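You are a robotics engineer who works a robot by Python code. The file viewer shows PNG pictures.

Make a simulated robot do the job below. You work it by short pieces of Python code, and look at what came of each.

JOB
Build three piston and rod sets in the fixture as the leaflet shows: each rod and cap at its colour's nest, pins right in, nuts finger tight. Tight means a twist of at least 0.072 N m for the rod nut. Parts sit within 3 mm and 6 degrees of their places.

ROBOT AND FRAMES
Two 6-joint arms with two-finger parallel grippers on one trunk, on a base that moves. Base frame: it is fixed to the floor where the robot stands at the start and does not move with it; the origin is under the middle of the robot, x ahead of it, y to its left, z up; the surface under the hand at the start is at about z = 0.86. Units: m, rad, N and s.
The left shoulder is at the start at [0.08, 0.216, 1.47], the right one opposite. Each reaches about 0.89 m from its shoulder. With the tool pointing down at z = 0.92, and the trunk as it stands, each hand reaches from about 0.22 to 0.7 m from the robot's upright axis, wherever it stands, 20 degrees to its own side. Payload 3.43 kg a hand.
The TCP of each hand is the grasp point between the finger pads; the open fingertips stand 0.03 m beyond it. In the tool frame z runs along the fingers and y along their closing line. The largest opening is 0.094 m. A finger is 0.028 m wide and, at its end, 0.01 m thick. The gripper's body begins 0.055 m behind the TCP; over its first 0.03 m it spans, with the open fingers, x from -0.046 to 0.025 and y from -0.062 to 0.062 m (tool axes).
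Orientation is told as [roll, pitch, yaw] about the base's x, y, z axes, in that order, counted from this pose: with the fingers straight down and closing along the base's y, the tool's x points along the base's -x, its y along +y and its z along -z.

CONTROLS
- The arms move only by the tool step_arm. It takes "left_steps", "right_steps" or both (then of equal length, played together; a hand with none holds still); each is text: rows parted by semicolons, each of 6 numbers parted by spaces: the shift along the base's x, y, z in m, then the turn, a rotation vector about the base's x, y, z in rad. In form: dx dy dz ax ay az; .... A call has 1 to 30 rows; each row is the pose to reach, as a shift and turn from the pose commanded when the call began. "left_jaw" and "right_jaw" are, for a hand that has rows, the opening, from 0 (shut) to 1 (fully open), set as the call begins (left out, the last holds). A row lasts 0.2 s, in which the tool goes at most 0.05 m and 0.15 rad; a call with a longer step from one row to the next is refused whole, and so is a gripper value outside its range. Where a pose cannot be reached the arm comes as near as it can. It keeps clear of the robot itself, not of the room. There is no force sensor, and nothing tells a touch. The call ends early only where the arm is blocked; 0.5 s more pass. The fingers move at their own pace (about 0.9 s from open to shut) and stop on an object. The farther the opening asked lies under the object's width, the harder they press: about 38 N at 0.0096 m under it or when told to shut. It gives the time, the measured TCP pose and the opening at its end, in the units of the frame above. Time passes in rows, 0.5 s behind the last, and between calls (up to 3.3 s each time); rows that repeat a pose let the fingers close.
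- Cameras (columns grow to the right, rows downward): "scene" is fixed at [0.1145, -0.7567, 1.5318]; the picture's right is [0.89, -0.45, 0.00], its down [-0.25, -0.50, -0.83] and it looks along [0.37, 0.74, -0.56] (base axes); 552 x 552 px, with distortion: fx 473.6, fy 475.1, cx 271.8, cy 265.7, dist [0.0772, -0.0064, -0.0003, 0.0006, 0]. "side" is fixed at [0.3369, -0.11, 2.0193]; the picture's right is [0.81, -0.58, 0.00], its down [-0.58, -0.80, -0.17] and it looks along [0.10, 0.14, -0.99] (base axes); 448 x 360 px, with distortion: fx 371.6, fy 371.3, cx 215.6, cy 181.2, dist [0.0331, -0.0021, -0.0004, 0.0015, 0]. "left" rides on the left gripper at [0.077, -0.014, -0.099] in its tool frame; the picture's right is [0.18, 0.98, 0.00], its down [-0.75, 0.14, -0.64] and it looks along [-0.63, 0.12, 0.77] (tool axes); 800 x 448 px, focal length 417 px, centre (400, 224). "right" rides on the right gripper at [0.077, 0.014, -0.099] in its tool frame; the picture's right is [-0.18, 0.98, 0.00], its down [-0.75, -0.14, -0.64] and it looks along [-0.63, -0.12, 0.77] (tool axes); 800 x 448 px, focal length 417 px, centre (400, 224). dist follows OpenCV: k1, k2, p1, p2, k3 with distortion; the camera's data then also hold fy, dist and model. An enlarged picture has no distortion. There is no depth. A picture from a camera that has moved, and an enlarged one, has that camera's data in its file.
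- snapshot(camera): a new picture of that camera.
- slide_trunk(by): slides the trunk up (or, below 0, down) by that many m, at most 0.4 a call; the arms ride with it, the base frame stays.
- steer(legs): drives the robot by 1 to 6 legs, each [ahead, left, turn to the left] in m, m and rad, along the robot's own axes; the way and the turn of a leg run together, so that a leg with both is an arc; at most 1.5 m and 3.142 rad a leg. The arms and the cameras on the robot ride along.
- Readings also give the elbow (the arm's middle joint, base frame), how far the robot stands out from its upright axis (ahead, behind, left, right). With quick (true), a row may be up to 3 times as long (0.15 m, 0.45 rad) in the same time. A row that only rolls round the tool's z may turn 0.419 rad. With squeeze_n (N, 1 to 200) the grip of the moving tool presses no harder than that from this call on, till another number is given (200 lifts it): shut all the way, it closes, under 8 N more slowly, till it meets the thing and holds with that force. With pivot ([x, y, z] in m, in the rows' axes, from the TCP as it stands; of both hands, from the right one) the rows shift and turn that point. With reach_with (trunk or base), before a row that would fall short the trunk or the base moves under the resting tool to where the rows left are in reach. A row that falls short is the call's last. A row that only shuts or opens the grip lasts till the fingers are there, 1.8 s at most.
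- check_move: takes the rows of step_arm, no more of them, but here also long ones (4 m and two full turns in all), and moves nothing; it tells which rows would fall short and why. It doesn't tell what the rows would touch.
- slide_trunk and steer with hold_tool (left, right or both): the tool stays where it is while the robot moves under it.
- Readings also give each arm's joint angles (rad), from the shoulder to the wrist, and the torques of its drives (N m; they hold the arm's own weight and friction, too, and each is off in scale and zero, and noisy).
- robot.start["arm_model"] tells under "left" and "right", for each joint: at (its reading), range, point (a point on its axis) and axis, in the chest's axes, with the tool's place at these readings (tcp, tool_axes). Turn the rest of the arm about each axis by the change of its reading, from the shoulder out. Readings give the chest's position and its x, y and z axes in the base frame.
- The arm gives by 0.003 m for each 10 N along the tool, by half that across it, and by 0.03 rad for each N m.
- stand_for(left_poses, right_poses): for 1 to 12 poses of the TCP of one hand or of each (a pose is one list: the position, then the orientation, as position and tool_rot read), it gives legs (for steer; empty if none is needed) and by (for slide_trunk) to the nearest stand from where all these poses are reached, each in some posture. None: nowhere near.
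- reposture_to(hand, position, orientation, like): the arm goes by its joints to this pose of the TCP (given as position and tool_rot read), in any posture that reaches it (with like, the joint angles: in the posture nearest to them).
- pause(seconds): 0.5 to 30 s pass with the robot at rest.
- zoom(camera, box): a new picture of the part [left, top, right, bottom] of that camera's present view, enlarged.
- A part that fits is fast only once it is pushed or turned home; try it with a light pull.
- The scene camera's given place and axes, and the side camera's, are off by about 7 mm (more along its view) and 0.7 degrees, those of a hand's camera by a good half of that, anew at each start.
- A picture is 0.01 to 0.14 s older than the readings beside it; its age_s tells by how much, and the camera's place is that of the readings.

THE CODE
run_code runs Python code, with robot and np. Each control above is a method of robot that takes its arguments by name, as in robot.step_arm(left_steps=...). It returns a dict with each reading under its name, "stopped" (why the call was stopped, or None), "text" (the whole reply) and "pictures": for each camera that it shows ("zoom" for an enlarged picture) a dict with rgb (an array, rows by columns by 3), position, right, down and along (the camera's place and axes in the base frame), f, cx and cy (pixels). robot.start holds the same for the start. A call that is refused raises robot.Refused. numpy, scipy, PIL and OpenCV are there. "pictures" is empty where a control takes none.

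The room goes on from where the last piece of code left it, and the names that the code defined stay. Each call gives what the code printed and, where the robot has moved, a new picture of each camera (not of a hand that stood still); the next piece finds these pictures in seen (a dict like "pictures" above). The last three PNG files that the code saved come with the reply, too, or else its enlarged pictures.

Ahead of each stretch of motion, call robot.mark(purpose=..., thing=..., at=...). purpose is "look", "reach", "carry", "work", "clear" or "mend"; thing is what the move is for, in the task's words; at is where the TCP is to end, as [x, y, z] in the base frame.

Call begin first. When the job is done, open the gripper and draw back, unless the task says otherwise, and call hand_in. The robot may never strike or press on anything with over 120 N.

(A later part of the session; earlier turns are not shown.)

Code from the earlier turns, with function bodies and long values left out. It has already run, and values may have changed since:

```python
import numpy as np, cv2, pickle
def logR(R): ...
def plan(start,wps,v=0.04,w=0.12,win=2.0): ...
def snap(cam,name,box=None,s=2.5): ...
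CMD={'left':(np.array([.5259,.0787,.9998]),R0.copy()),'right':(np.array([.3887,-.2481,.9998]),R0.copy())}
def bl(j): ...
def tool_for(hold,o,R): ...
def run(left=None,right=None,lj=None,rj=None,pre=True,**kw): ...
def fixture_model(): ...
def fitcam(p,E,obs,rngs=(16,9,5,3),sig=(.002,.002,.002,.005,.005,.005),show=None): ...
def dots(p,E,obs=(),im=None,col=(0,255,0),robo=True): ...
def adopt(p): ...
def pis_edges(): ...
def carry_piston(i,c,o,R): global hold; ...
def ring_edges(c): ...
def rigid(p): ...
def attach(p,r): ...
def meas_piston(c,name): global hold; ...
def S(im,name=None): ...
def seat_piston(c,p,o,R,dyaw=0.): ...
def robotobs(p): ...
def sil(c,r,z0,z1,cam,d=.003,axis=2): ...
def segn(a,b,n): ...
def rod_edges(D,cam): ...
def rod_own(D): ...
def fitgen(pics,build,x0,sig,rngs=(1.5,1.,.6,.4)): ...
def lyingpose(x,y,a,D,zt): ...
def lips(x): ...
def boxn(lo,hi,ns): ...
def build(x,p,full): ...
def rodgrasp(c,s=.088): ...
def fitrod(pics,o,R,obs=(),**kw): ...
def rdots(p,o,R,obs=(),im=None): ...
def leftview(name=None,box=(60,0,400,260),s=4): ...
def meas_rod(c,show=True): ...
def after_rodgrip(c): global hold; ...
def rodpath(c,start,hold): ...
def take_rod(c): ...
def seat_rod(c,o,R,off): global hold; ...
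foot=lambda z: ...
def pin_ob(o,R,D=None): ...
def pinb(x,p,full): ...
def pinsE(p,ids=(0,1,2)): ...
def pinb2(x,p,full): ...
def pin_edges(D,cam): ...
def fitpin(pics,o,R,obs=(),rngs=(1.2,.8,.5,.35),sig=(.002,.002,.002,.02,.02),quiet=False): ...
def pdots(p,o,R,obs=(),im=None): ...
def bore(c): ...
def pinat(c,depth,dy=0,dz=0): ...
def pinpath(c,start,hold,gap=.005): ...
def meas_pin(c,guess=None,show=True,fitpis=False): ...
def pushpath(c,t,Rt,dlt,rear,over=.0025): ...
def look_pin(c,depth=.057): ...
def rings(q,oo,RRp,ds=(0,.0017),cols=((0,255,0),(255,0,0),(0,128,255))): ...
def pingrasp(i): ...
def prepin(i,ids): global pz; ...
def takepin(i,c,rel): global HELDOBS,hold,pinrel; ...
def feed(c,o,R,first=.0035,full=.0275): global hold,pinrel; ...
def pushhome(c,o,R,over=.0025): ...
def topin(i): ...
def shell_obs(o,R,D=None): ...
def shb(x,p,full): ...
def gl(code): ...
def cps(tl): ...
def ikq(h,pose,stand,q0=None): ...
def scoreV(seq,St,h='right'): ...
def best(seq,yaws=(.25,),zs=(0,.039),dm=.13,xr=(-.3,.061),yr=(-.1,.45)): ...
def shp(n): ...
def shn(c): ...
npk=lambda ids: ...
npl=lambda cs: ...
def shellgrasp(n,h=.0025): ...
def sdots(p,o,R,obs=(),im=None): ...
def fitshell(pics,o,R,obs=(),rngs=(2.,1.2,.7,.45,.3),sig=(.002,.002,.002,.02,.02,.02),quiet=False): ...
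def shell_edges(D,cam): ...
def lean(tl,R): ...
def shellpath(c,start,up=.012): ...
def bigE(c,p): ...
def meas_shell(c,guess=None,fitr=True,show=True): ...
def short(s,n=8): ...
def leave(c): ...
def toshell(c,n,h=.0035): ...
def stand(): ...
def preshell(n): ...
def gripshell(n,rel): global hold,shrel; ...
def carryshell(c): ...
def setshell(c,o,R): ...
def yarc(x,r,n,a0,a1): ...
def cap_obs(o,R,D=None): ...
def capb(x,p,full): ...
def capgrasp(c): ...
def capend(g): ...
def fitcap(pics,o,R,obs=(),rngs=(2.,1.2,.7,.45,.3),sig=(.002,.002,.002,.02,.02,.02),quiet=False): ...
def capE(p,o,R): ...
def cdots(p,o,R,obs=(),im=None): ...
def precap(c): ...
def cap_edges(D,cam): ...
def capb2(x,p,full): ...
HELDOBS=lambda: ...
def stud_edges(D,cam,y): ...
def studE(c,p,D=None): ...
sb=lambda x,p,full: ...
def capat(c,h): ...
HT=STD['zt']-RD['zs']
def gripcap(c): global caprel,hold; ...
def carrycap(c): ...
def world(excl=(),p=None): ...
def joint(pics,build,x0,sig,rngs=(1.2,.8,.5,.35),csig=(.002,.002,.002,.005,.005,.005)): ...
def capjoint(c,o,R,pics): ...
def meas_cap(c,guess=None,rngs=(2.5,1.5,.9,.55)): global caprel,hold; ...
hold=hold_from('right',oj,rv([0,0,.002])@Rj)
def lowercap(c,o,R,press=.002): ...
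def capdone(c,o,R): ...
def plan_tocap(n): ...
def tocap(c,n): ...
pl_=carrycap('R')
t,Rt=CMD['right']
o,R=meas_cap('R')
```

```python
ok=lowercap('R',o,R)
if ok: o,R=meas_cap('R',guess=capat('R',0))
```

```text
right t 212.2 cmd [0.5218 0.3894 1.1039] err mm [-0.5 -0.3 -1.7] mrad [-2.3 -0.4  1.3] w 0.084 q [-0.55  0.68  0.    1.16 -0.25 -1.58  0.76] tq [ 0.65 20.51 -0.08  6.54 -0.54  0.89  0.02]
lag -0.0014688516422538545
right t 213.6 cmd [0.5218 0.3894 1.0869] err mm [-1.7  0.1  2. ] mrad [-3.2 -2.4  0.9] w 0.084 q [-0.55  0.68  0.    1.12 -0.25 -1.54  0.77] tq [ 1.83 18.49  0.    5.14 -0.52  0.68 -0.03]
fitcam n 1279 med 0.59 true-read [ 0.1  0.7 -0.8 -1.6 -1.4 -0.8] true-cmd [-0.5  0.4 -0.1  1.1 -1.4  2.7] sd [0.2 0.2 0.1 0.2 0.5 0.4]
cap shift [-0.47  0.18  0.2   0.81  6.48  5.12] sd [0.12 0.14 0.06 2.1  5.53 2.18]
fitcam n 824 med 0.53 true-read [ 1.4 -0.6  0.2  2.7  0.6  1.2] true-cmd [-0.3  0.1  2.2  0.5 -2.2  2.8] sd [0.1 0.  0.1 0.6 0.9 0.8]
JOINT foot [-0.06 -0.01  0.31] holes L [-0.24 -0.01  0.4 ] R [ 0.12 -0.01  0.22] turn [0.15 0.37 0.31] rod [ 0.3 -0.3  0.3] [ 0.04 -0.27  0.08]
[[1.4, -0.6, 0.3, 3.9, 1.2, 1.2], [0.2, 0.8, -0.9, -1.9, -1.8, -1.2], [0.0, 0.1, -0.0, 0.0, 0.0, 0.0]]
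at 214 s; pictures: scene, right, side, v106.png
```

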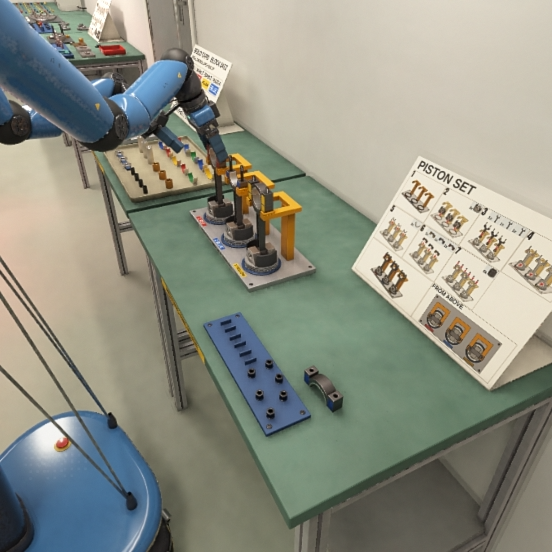

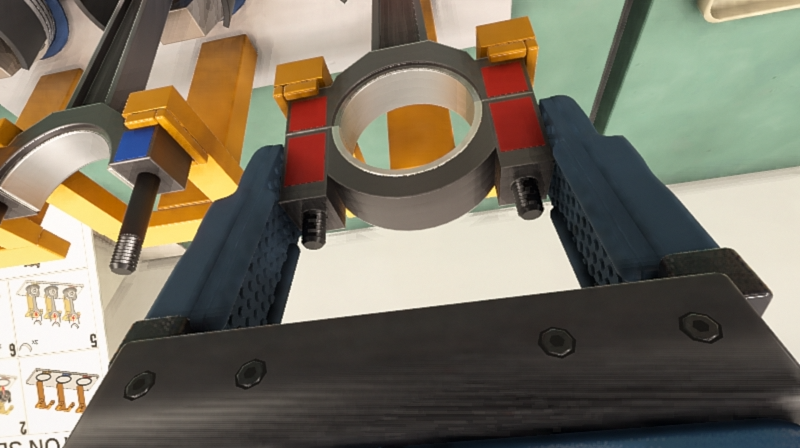

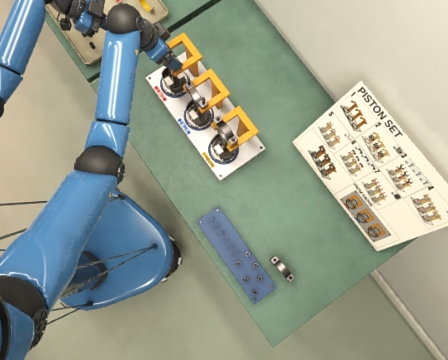

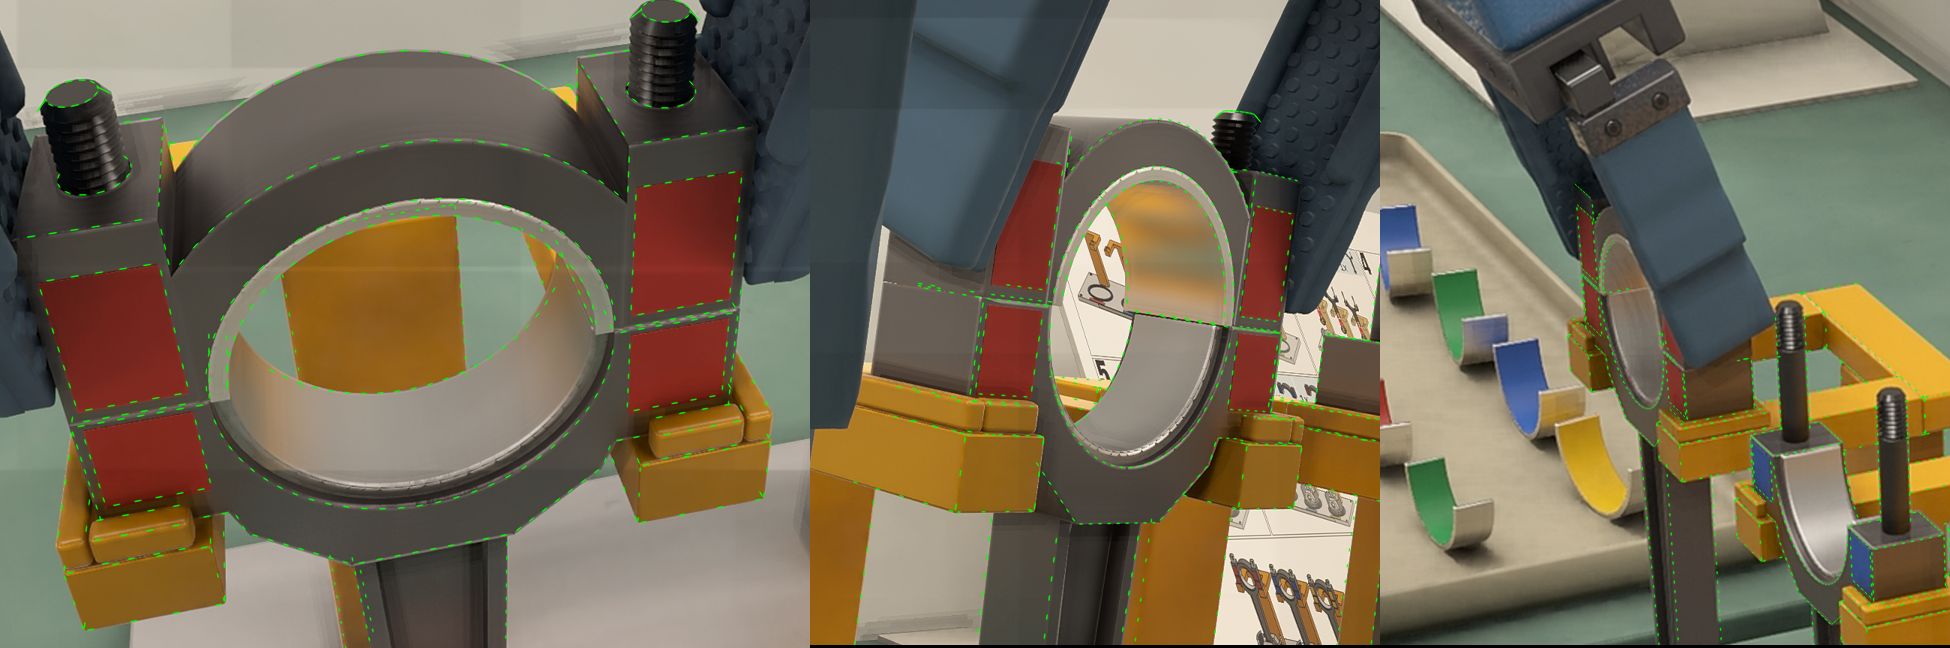

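```python
capdone('R',o,R); pl_=tocap('R','B')
for q in pl_: print(q[0].round(4))
```

```text
right t 214.6 cmd [0.5218 0.3894 1.0888] err mm [0.5 0.2 0.1] mrad [-3.2 -2.4  0.9] w 0.0929 q [-0.55  0.68  0.    1.12 -0.25 -1.54  0.77] tq [ 0.17 18.33 -0.08  5.99 -0.32  0.35  0.06]
25 rows; ik err 0.0000 margin 0.35 maxdq 0.15 q [ 0.93  0.21  0.    1.25  0.26 -1.22 -0.84] | finger-table 3.0@25, finger-capB 4.4@23, finger-capR 4.4@1, finger-rodBR1 6.4@1, finger-rodBR7 7.4@1, finger-studLR 8.0@1, finger-studRR 8.9@2
[0.29 0.32 0.35 0.33 0.32 0.33 0.33 0.35 0.37 0.4  0.42 0.44 0.45 0.46 0.46 0.46 0.47 0.5  0.46 0.43 0.4  0.37 0.35 0.34 0.33]
every row is in reach
[0.5156 0.3894 1.0893]
[0.4995 0.3894 1.0905]
[0.4778 0.3851 1.0902]
[0.4572 0.3641 1.0824]
[0.4437 0.326  1.0708]
[0.4395 0.2828 1.0626]
[0.4391 0.2382 1.0562]
[0.4387 0.1936 1.0499]
[0.4382 0.149  1.0435]
[0.4378 0.1044 1.0371]
[0.4374 0.0599 1.0307]
[0.437  0.0153 1.0244]
[ 0.4365 -0.0293  1.018 ]
[ 0.4361 -0.0739  1.0116]
[ 0.4357 -0.1185  1.0052]
[ 0.4354 -0.1622  0.9985]
[ 0.4362 -0.1988  0.9889]
[ 0.4381 -0.2274  0.9762]
[ 0.4404 -0.254   0.9627]
[ 0.4427 -0.2727  0.9486]
[ 0.4451 -0.2794  0.9336]
[ 0.4472 -0.28    0.9198]
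[ 0.4488 -0.2801  0.9076]
[ 0.45   -0.2801  0.8989]
[ 0.4504 -0.2801  0.8957]
at 215 s; pictures: scene, right, side
```

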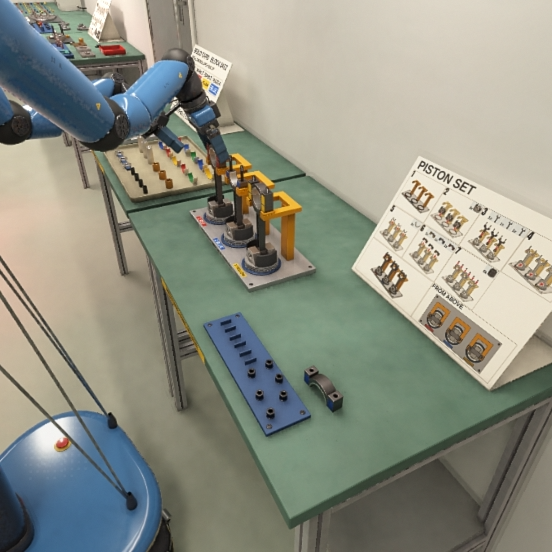

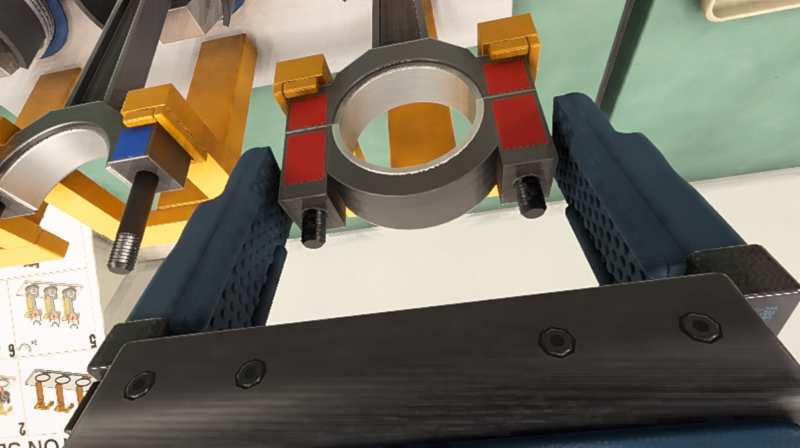

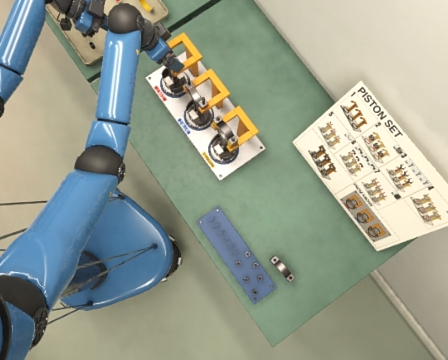

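```python
run(right=pl_)
caprel=precap('B')
snap('right','Rn2',[240,0,680,246],4); snap('right','Rn2w',[0,0,800,448],2)
```

```text
right t 219.9 cmd [ 0.4504 -0.2801  0.8957] err mm [-0.5  0.9 -0.6] mrad [-0.3 -6.  -5.5] w 0.0929 q [ 0.92  0.21  0.    1.25  0.26 -1.21 -0.83] tq [ 0.35 12.07 -0.07  5.48  0.26  0.37  0.03]
cap shift [-1.03  0.05 -0.83 -0.89  3.29  1.03] sd [0.1  0.04 0.06 2.08 2.87 2.54]
cap - tcp [  7.8  -1.2 -36.3] turn [0.02 0.5  0.32]
at 220 s; pictures: scene, right, side, v107.png
```

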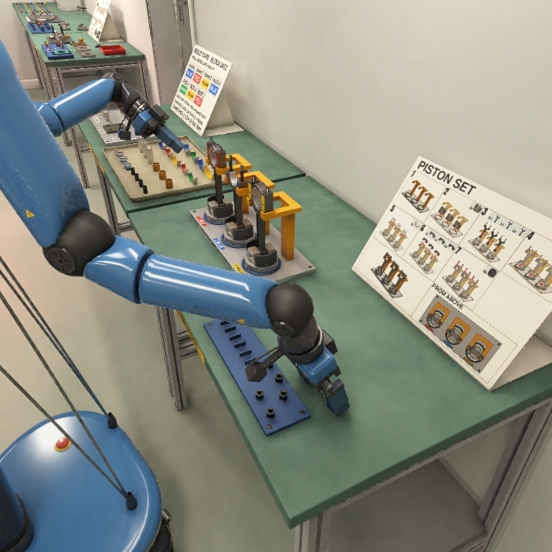

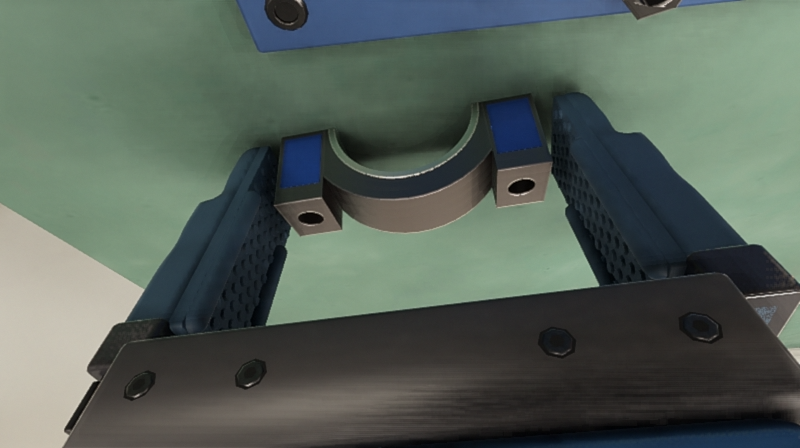

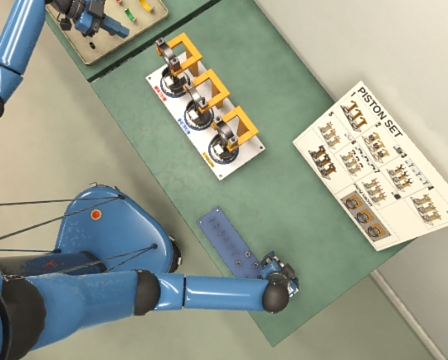

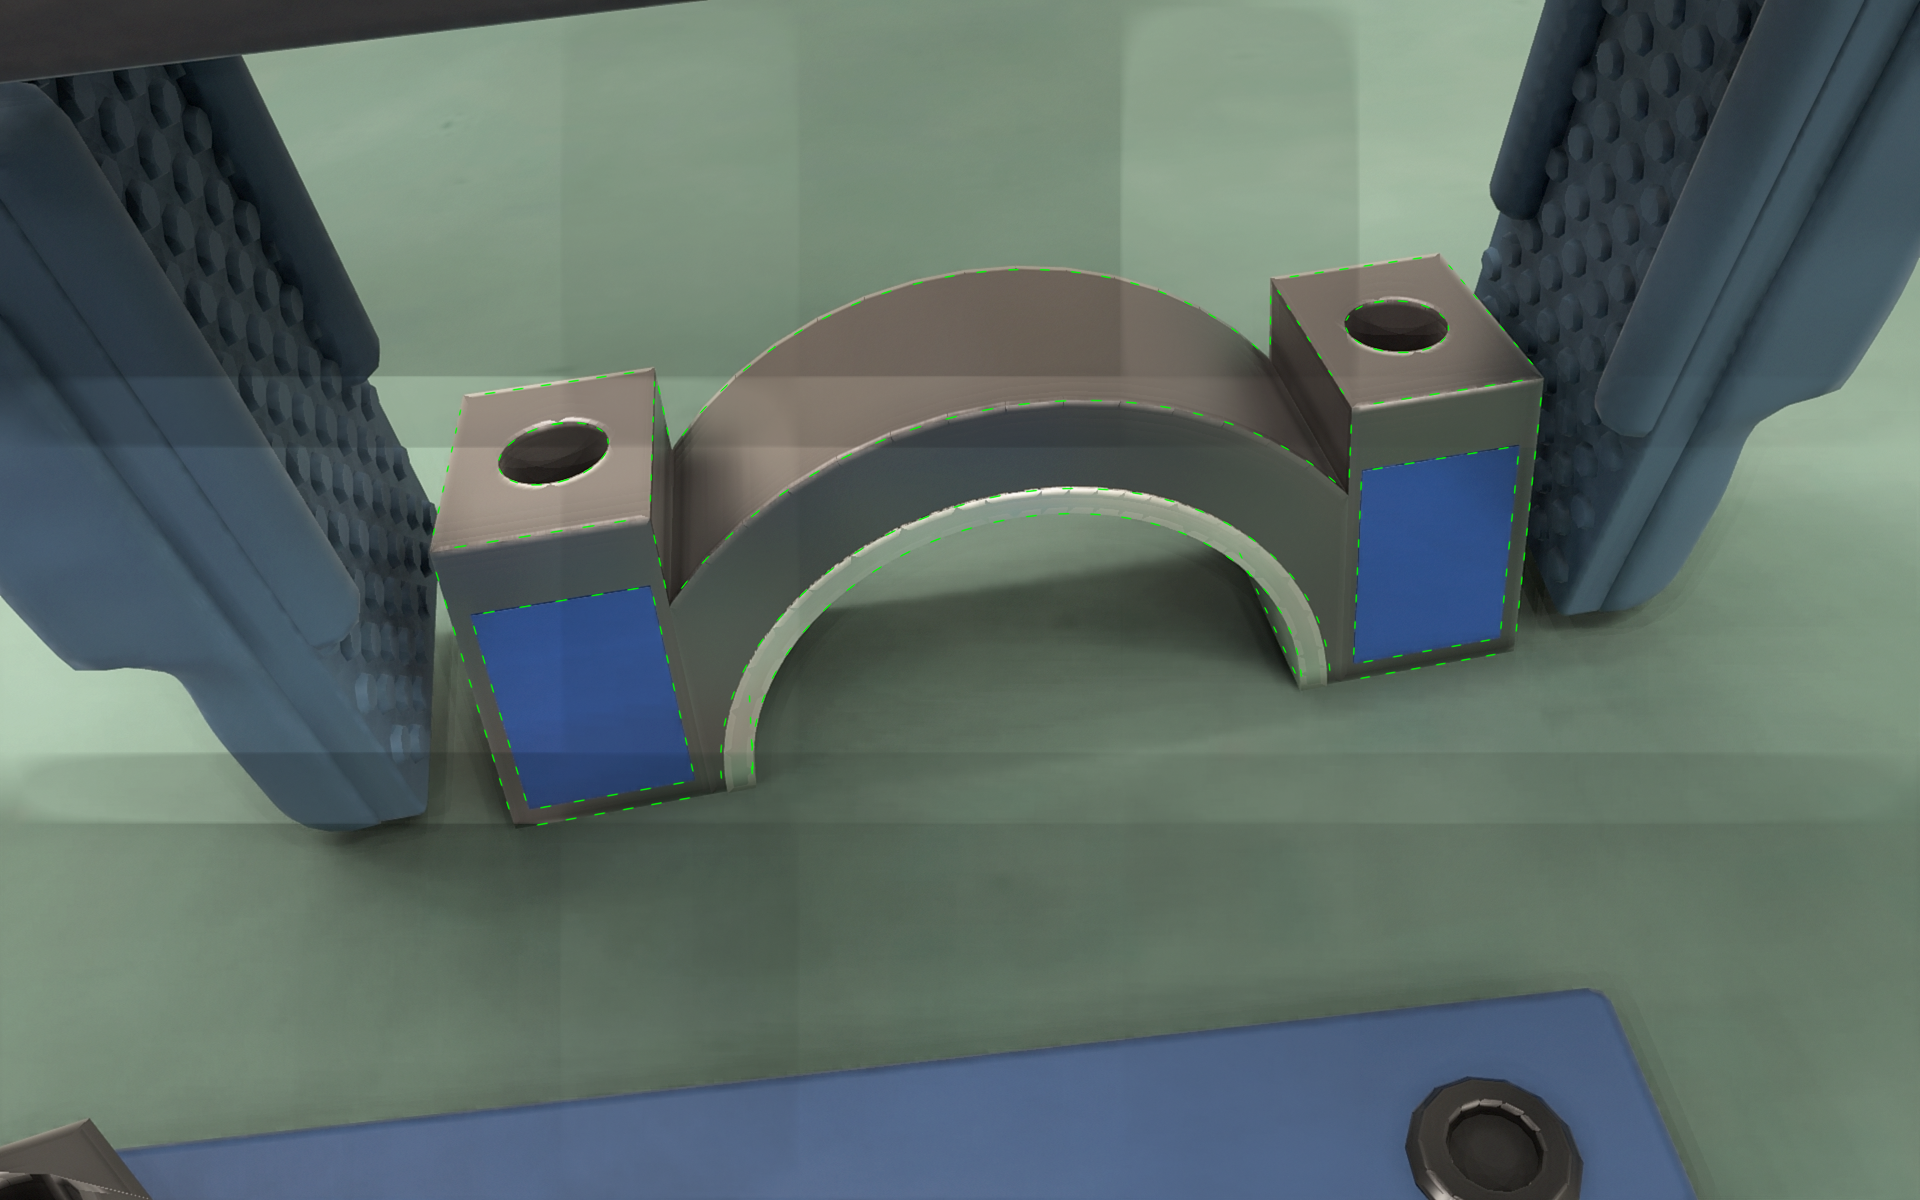

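```python
caprel=(caprel[0]*[1,.6,1],caprel[1])
gripcap('B'); pl_=carrycap('B')
```

```text
right t 221.0 cmd [ 0.4505 -0.2808  0.8957] err mm [-0.2 -0.3 -0.2] mrad [-1.3 -6.1 -5.9] w 0.0838 q [ 0.93  0.21  0.    1.25  0.26 -1.21 -0.84] tq [ 0.08 11.23 -0.07  5.72  0.11  0.52  0.15]
0.0838
cap shift [ 0.02  0.05 -0.2   0.03  1.97  0.09] sd [0.1  0.04 0.06 1.98 2.33 2.33]
cap in tool [ 5.3  0.1 37. ] [0.09 0.61 0.33]
21 rows; ik err 0.0000 margin 0.21 maxdq 0.15 q [-0.36  0.45  0.    1.63 -0.2  -1.78  0.54] | held-table 1.5@1, held-studLB 3.4@21, held-studRB 3.4@21, finger-table 4.7@1, finger-studLB 10.0@21, finger-studRB 10.2@21
[0.34 0.36 0.4  0.46 0.52 0.53 0.51 0.48 0.45 0.42 0.37 0.33 0.28 0.24 0.22 0.2  0.19 0.18 0.19 0.2  0.2 ]
every row is in reach 21
at 221 s; pictures: scene, right, side, v108.png
```

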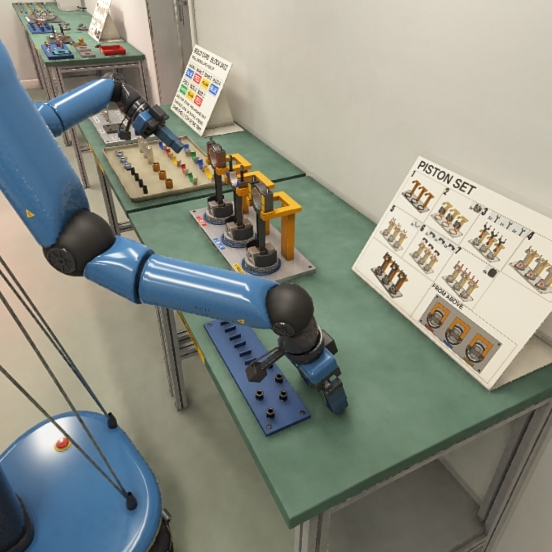

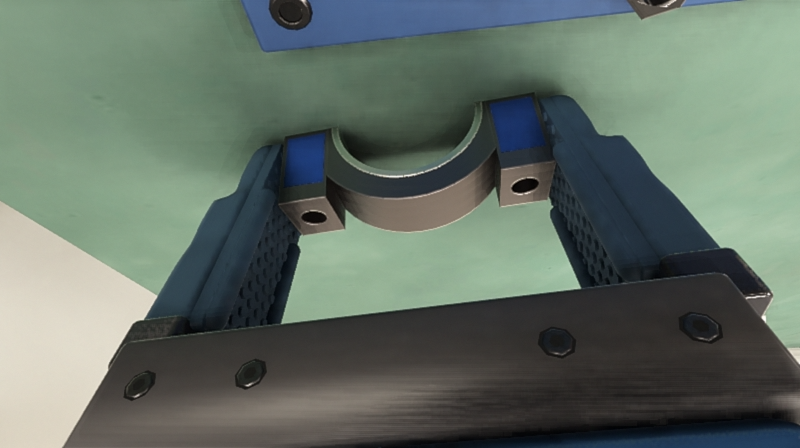

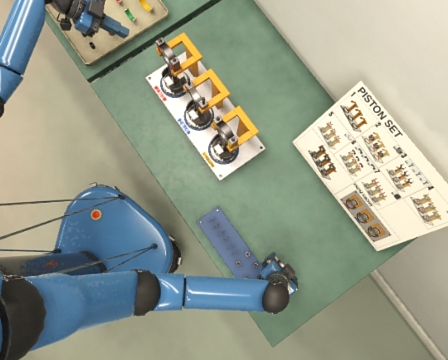

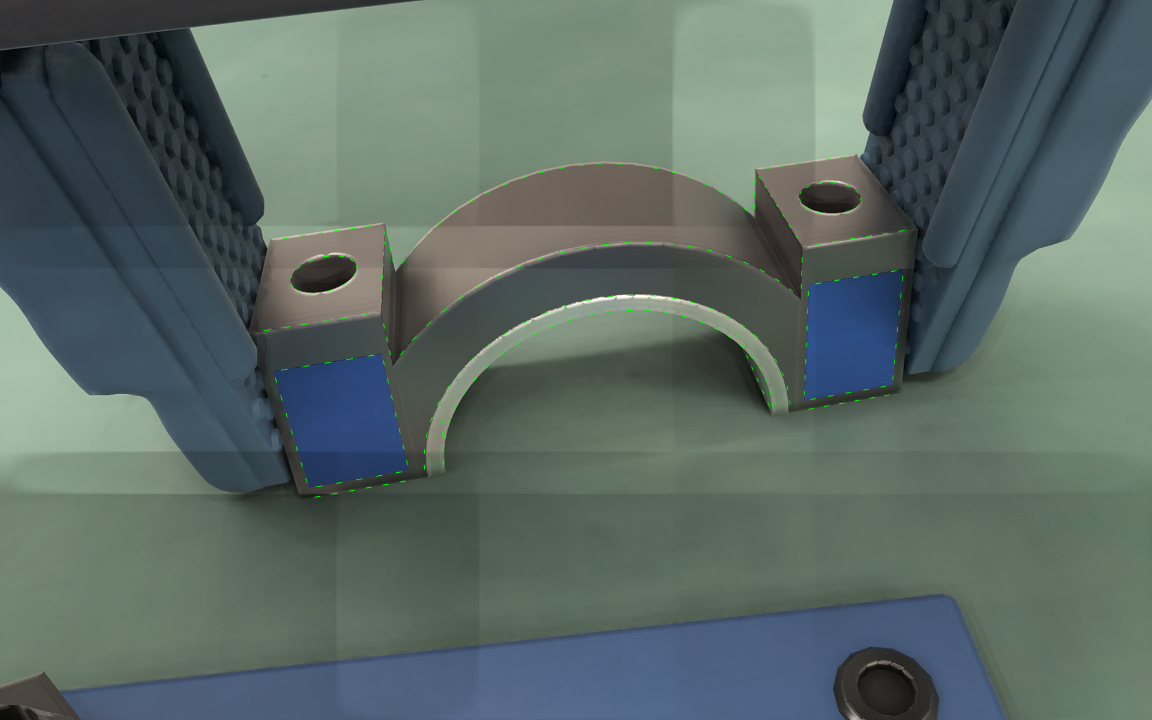

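```python
run(right=pl_)
o,R=meas_cap('B',rngs=(4,2.5,1.5,.9,.55))
```

```text
right t 225.5 cmd [0.5218 0.2543 1.131 ] err mm [ 1.4  1.  -0.2] mrad [ 1.4 -4.3 -0.5] w 0.0838 q [-0.36  0.45  0.    1.64 -0.21 -1.78  0.54] tq [ 0.68 16.24 -0.08  5.99 -0.36  0.66  0.05]
fitcam n 1518 med 0.68 true-read [ 0.   1.1 -0.8 -1.3 -1.3  0.3] true-cmd [ 0.2  0.8 -0.6  1.1 -0.9  2.8] sd [0.2 0.2 0.1 0.2 0.5 0.3]
cap shift [ 0.54  1.38  0.07 -3.75 -4.19 -2.07] sd [0.1  0.17 0.07 2.16 4.41 1.84]
fitcam n 1074 med 0.40 true-read [-0.3  0.2  0.7 -1.5  0.2 -0.2] true-cmd [ 0.3  1.4  0.   0.2 -4.1 -1.2] sd [0.1 0.  0.1 0.4 0.6 0.5]
JOINT foot [ 0.46  1.32 42.94] holes L [ 0.7   1.32 42.93] R [ 0.23  1.32 42.95] turn [-0.02 -0.17 -0.39] rod [ 0.2 -0.1  0.1] [ 0.2  -0.01  0.36]
[[-0.3, 0.3, 0.6, -1.6, -0.6, -0.5], [0.3, 1.0, -1.0, -1.8, -1.5, -0.1], [0.1, 0.3, -0.1, 0.0, 0.0, 0.0]]
at 226 s; pictures: scene, right, side, v109.png
```

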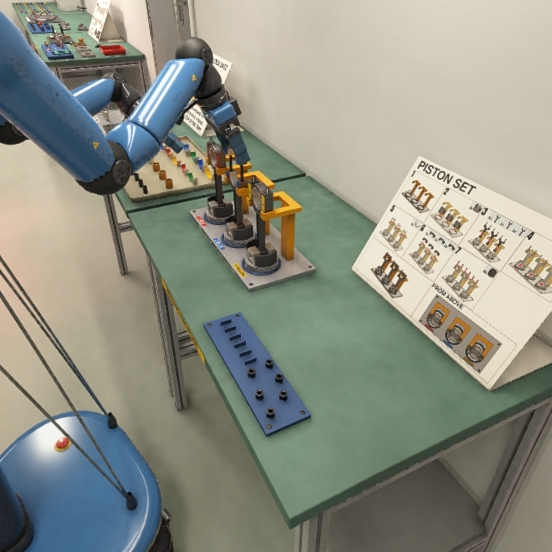

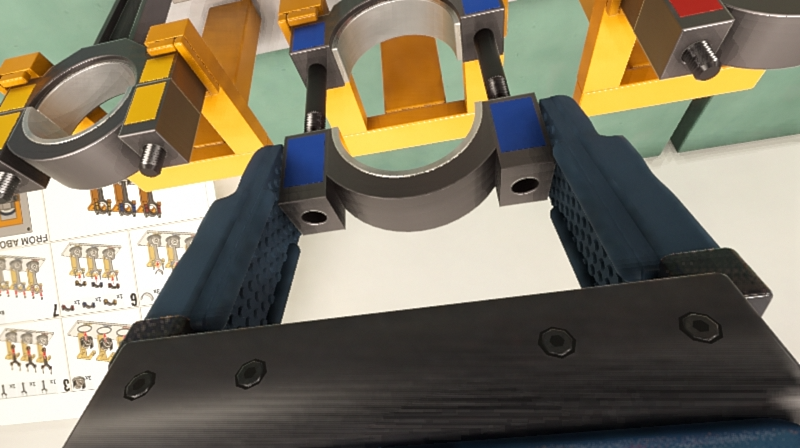

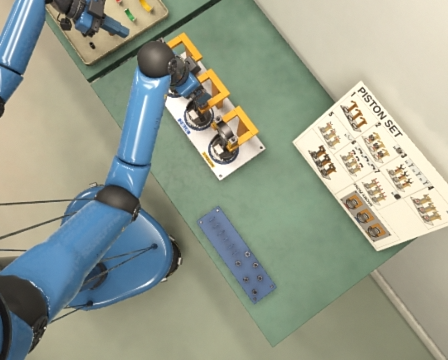

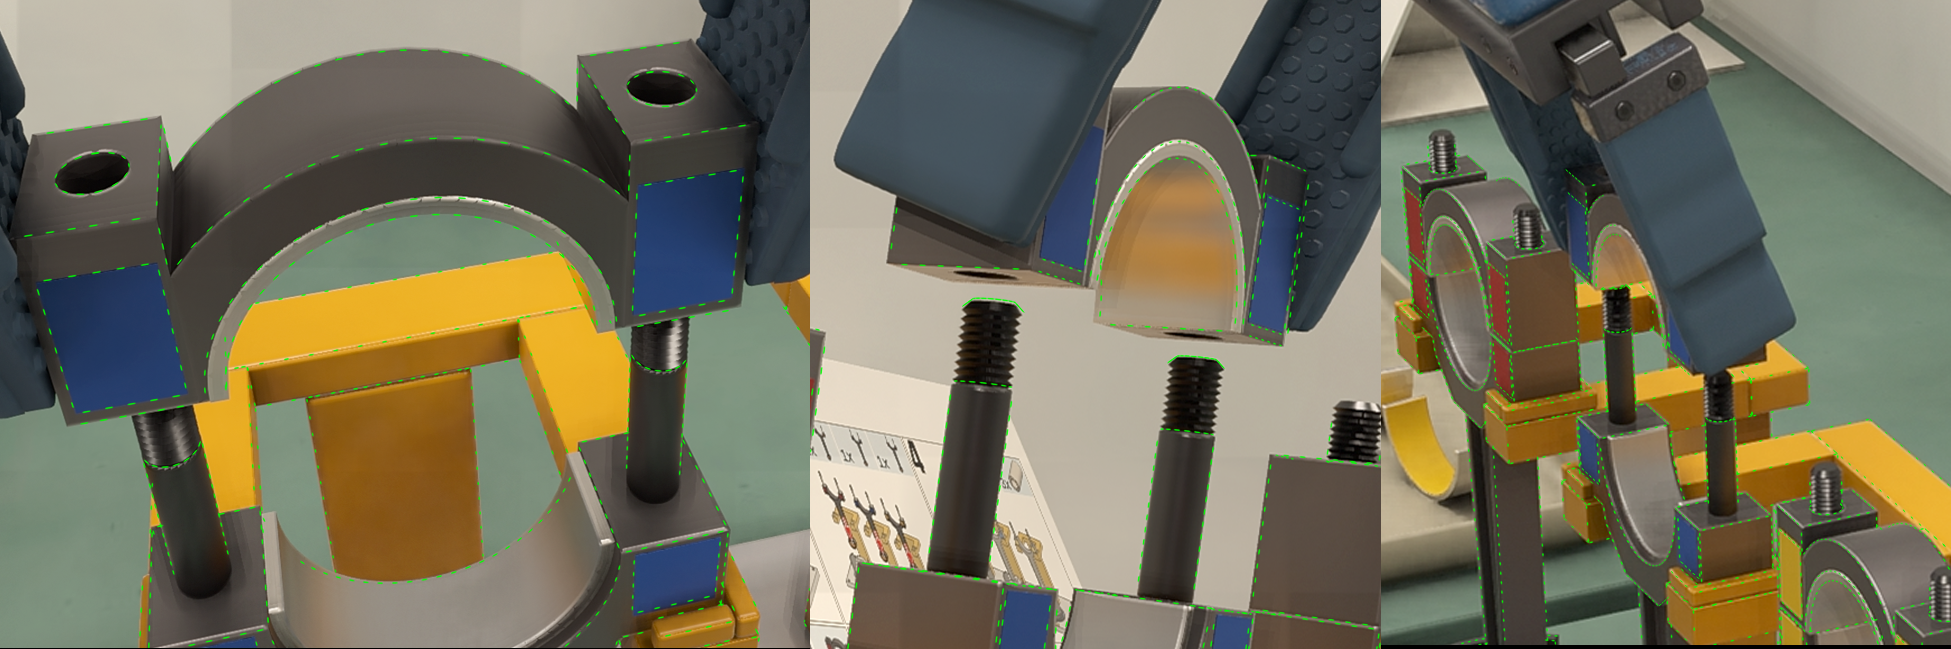

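```python
t,Rt=tool_for(hold,*capat('B',HT+.0008)); print((t-CMD['right'][0])*1000, np.degrees(logR(Rt@CMD['right'][1].T)))
t=t+[.0002,.0008,0]
run(right=[(t,Rt)])
o,R=meas_cap('B')
```

```text
[-0.3399 -1.3847 -2.6894] [0.0175 0.1653 0.3912]
right t 226.0 cmd [0.5217 0.2537 1.1283] err mm [-0.6  0.7 -0.2] mrad [-3.5 -5.2  2. ] w 0.0838 q [-0.35  0.45  0.    1.64 -0.2  -1.77  0.53] tq [ 0.56 16.53 -0.04  6.49 -0.29  0.65  0.03]
fitcam n 1525 med 0.65 true-read [ 0.   0.9 -0.8 -1.4 -1.5  0.1] true-cmd [ 0.2  0.8 -0.6  1.  -1.1  2.6] sd [0.2 0.2 0.1 0.2 0.5 0.3]
cap shift [ 0.48 -0.2  -0.14 -1.55 -4.08  1.69] sd [0.11 0.19 0.08 2.38 4.42 1.76]
fitcam n 1071 med 0.41 true-read [ 1.4  0.2  0.7  0.8 -0.1 -3.1] true-cmd [ 0.8  1.3 -0.3 -1.6 -6.1 -2. ] sd [0.1 0.  0.  0.4 0.6 0.5]
JOINT foot [ 0.71  0.39 39.85] holes L [ 0.67  0.39 39.93] R [ 0.76  0.39 39.77] turn [ 0.13 -0.07  0.08] rod [ 0.1 -0.1  0.2] [ 0.07 -0.07  0.34]
[[1.3, 0.1, 0.6, 1.7, -1.0, -2.6], [0.3, 0.7, -0.9, -1.9, -1.7, -0.4], [0.1, 0.2, -0.0, 0.0, 0.0, 0.0]]
at 226 s; pictures: scene, right, side, v110.png
```

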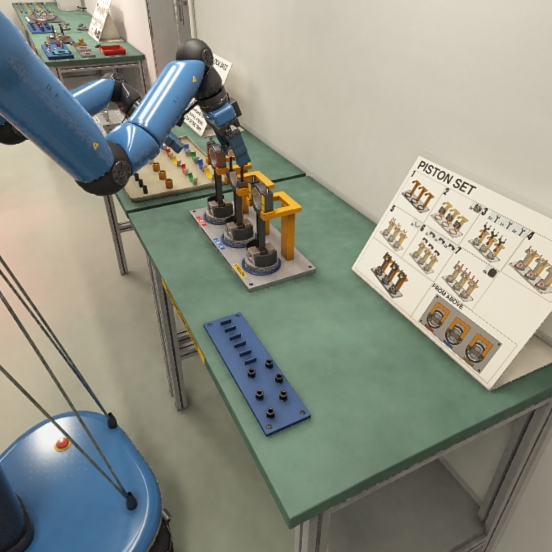

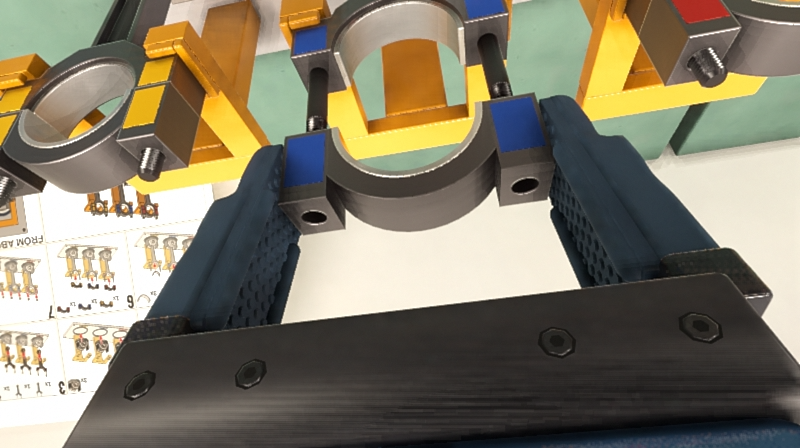

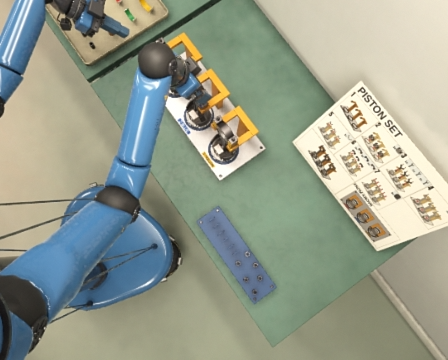

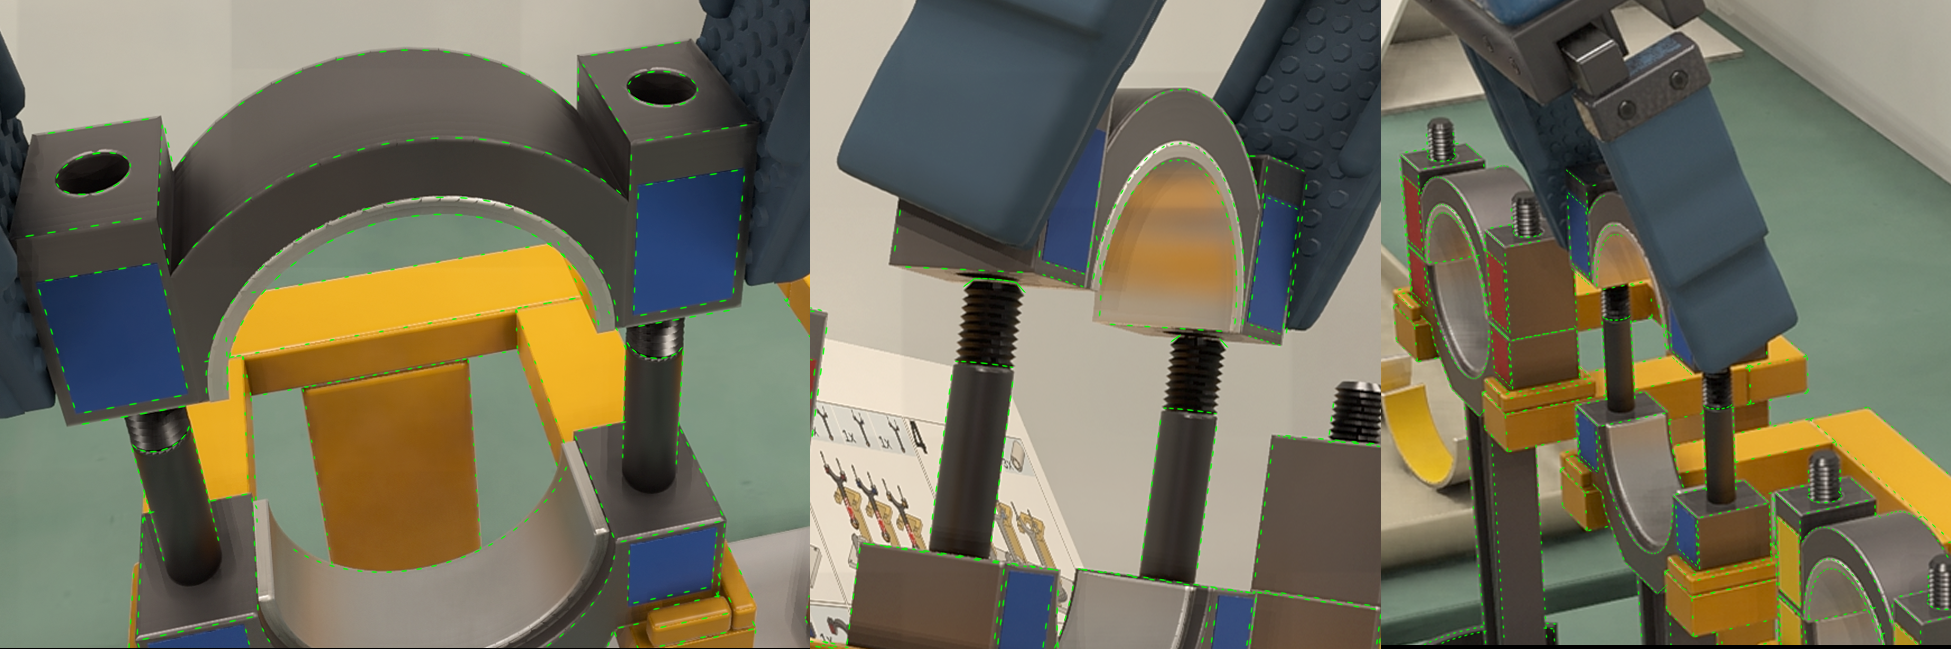

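```python
t,Rt=CMD['right']
run(right=[(t+[-.0005,-.0003,-.0006],Rt),(t+[-.0005,-.0003,-.003],Rt),(t+[-.0005,-.0003,-.0058],Rt)])
o,R=meas_cap('B')
```

```text
right t 227.1 cmd [0.5212 0.2534 1.1225] err mm [-0.8 -0.1  0.6] mrad [-1.7 -5.2  0.7] w 0.0838 q [-0.35  0.44  0.    1.63 -0.2  -1.76  0.53] tq [ 0.5  16.95 -0.06  6.01 -0.68  0.73  0.07]
fitcam n 1532 med 0.63 true-read [-0.   0.7 -0.7 -1.4 -1.7  0.1] true-cmd [ 0.   0.9 -0.6  0.9 -1.3  2.6] sd [0.2 0.2 0.1 0.2 0.5 0.3]
cap shift [-0.37 -0.45  0.34 -0.79 -0.45  2.29] sd [0.1  0.18 0.07 2.21 4.12 1.81]
fitcam n 1079 med 0.40 true-read [ 1.   0.2 -0.2  0.3 -0.8 -1.4] true-cmd [ 0.3  0.8 -0.  -0.2 -6.1 -0.8] sd [0.1 0.  0.  0.4 0.7 0.5]
JOINT foot [-0.18 -0.36 34.35] holes L [-0.27 -0.36 34.49] R [-0.1  -0.36 34.2 ] turn [0.25 0.04 0.15] rod [ 0.1 -0.2  0.3] [ 0.04 -0.08  0.36]
[[1.0, 0.1, -0.2, 1.3, -0.5, -0.9], [0.1, 0.7, -0.8, -1.8, -1.7, -0.2], [0.1, 0.4, -0.1, 0.0, 0.0, 0.0]]
at 227 s; pictures: scene, right, side, v111.png
```

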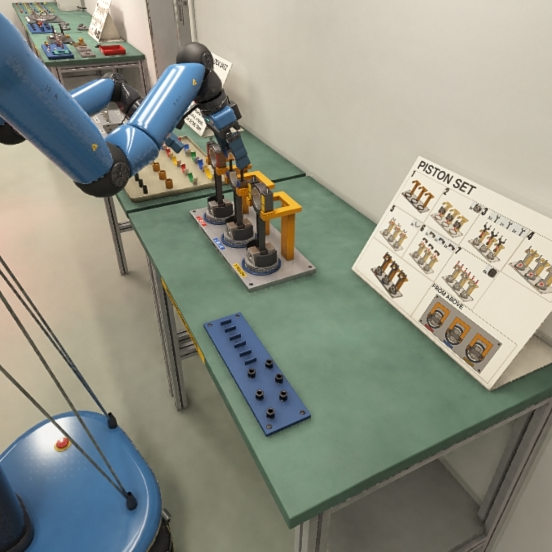

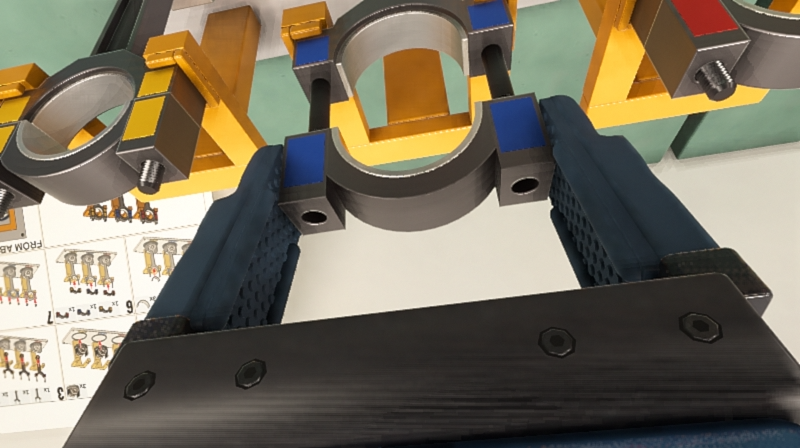

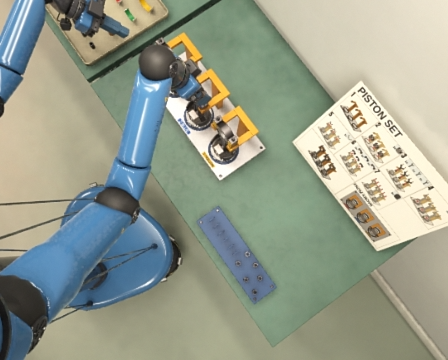

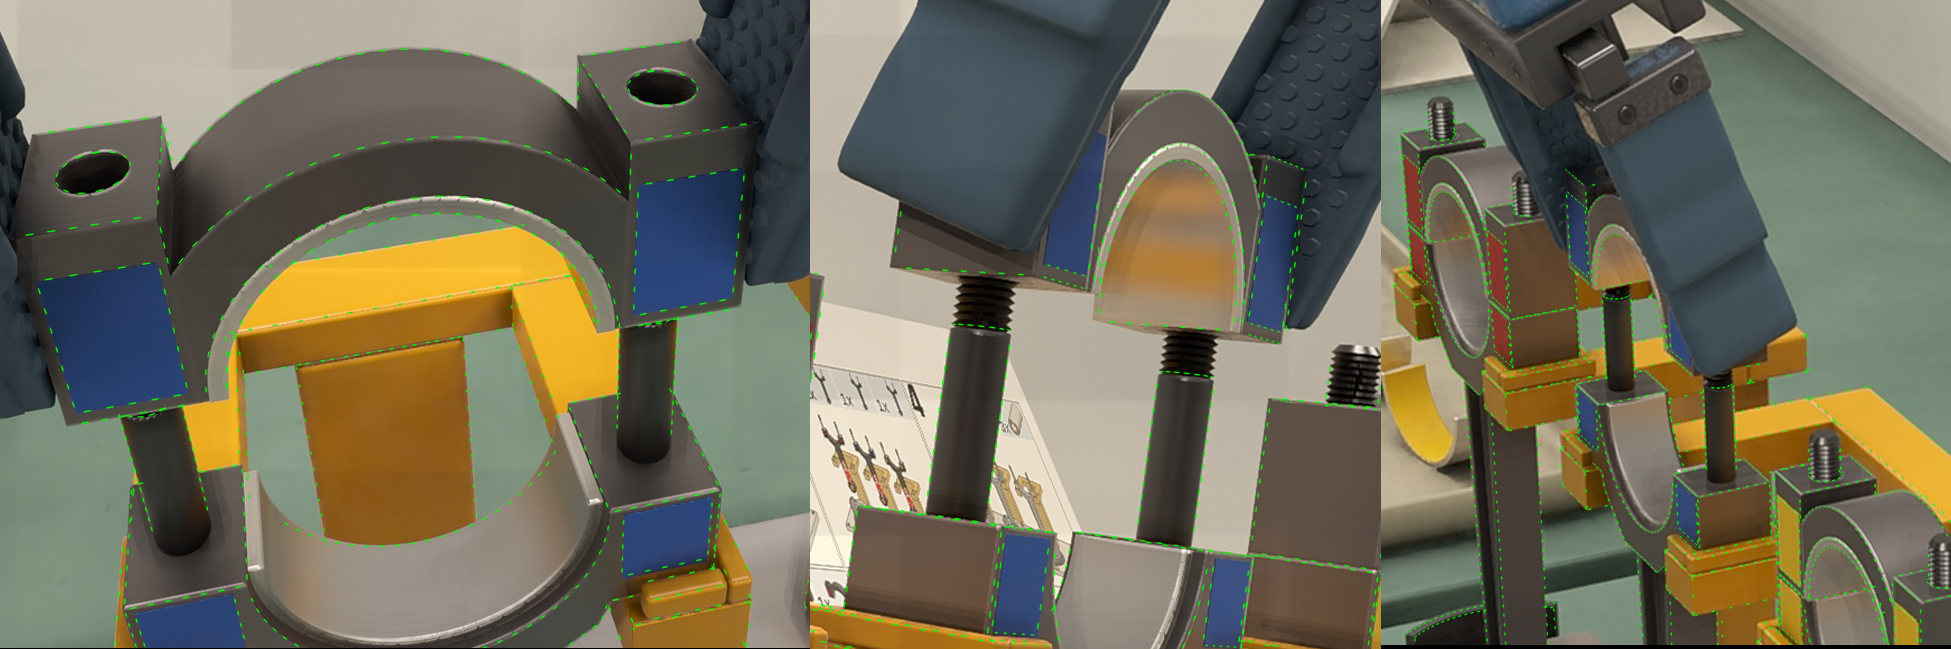

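```python
ok=lowercap('B',o,R)
if ok: o,R=meas_cap('B',guess=capat('B',0))
```

```text
right t 228.6 cmd [0.5212 0.2536 1.1035] err mm [ 1.7  0.5 -0.5] mrad [-0.5 -4.7  3.7] w 0.0838 q [-0.35  0.42  0.    1.6  -0.2  -1.71  0.54] tq [ 0.52 16.92 -0.04  6.32 -0.44  0.68  0.  ]
lag -0.001098526936944122
right t 229.9 cmd [0.5212 0.2536 1.0862] err mm [1.3 0.7 1.7] mrad [-1.5 -6.7  3.4] w 0.0838 q [-0.35  0.41  0.    1.56 -0.2  -1.67  0.55] tq [ 0.02 14.63 -0.07  4.97 -0.09  0.32  0.1 ]
fitcam n 1394 med 0.68 true-read [-0.1  0.4 -0.1 -0.9 -1.4 -1.1] true-cmd [-0.4  0.4 -0.   1.2 -2.3  2.3] sd [0.2 0.2 0.1 0.2 0.5 0.3]
cap shift [-0.29 -0.13  0.27  0.32  0.52  2.42] sd [0.11 0.18 0.07 2.43 5.46 2.62]
fitcam n 1018 med 0.51 true-read [ 0.1 -0.1  0.4 -0.  -0.1 -3.3] true-cmd [ 0.5  1.   2.2 -1.7 -6.8 -1. ] sd [0.1 0.  0.  0.4 0.7 0.5]
JOINT foot [-0.08  0.02  0.55] holes L [-0.14  0.02  0.58] R [-0.01  0.02  0.52] turn [ 0.05 -0.11  0.1 ] rod [ 0.1 -0.4  0. ] [ 0.02 -0.14  0.34]
[[0.2, -0.3, 0.5, 0.8, 0.4, -3.1], [-0.1, 0.5, -0.2, -1.3, -0.9, -1.1], [0.1, 0.2, -0.0, 0.0, 0.0, 0.0]]
at 230 s; pictures: scene, right, side, v112.png
```

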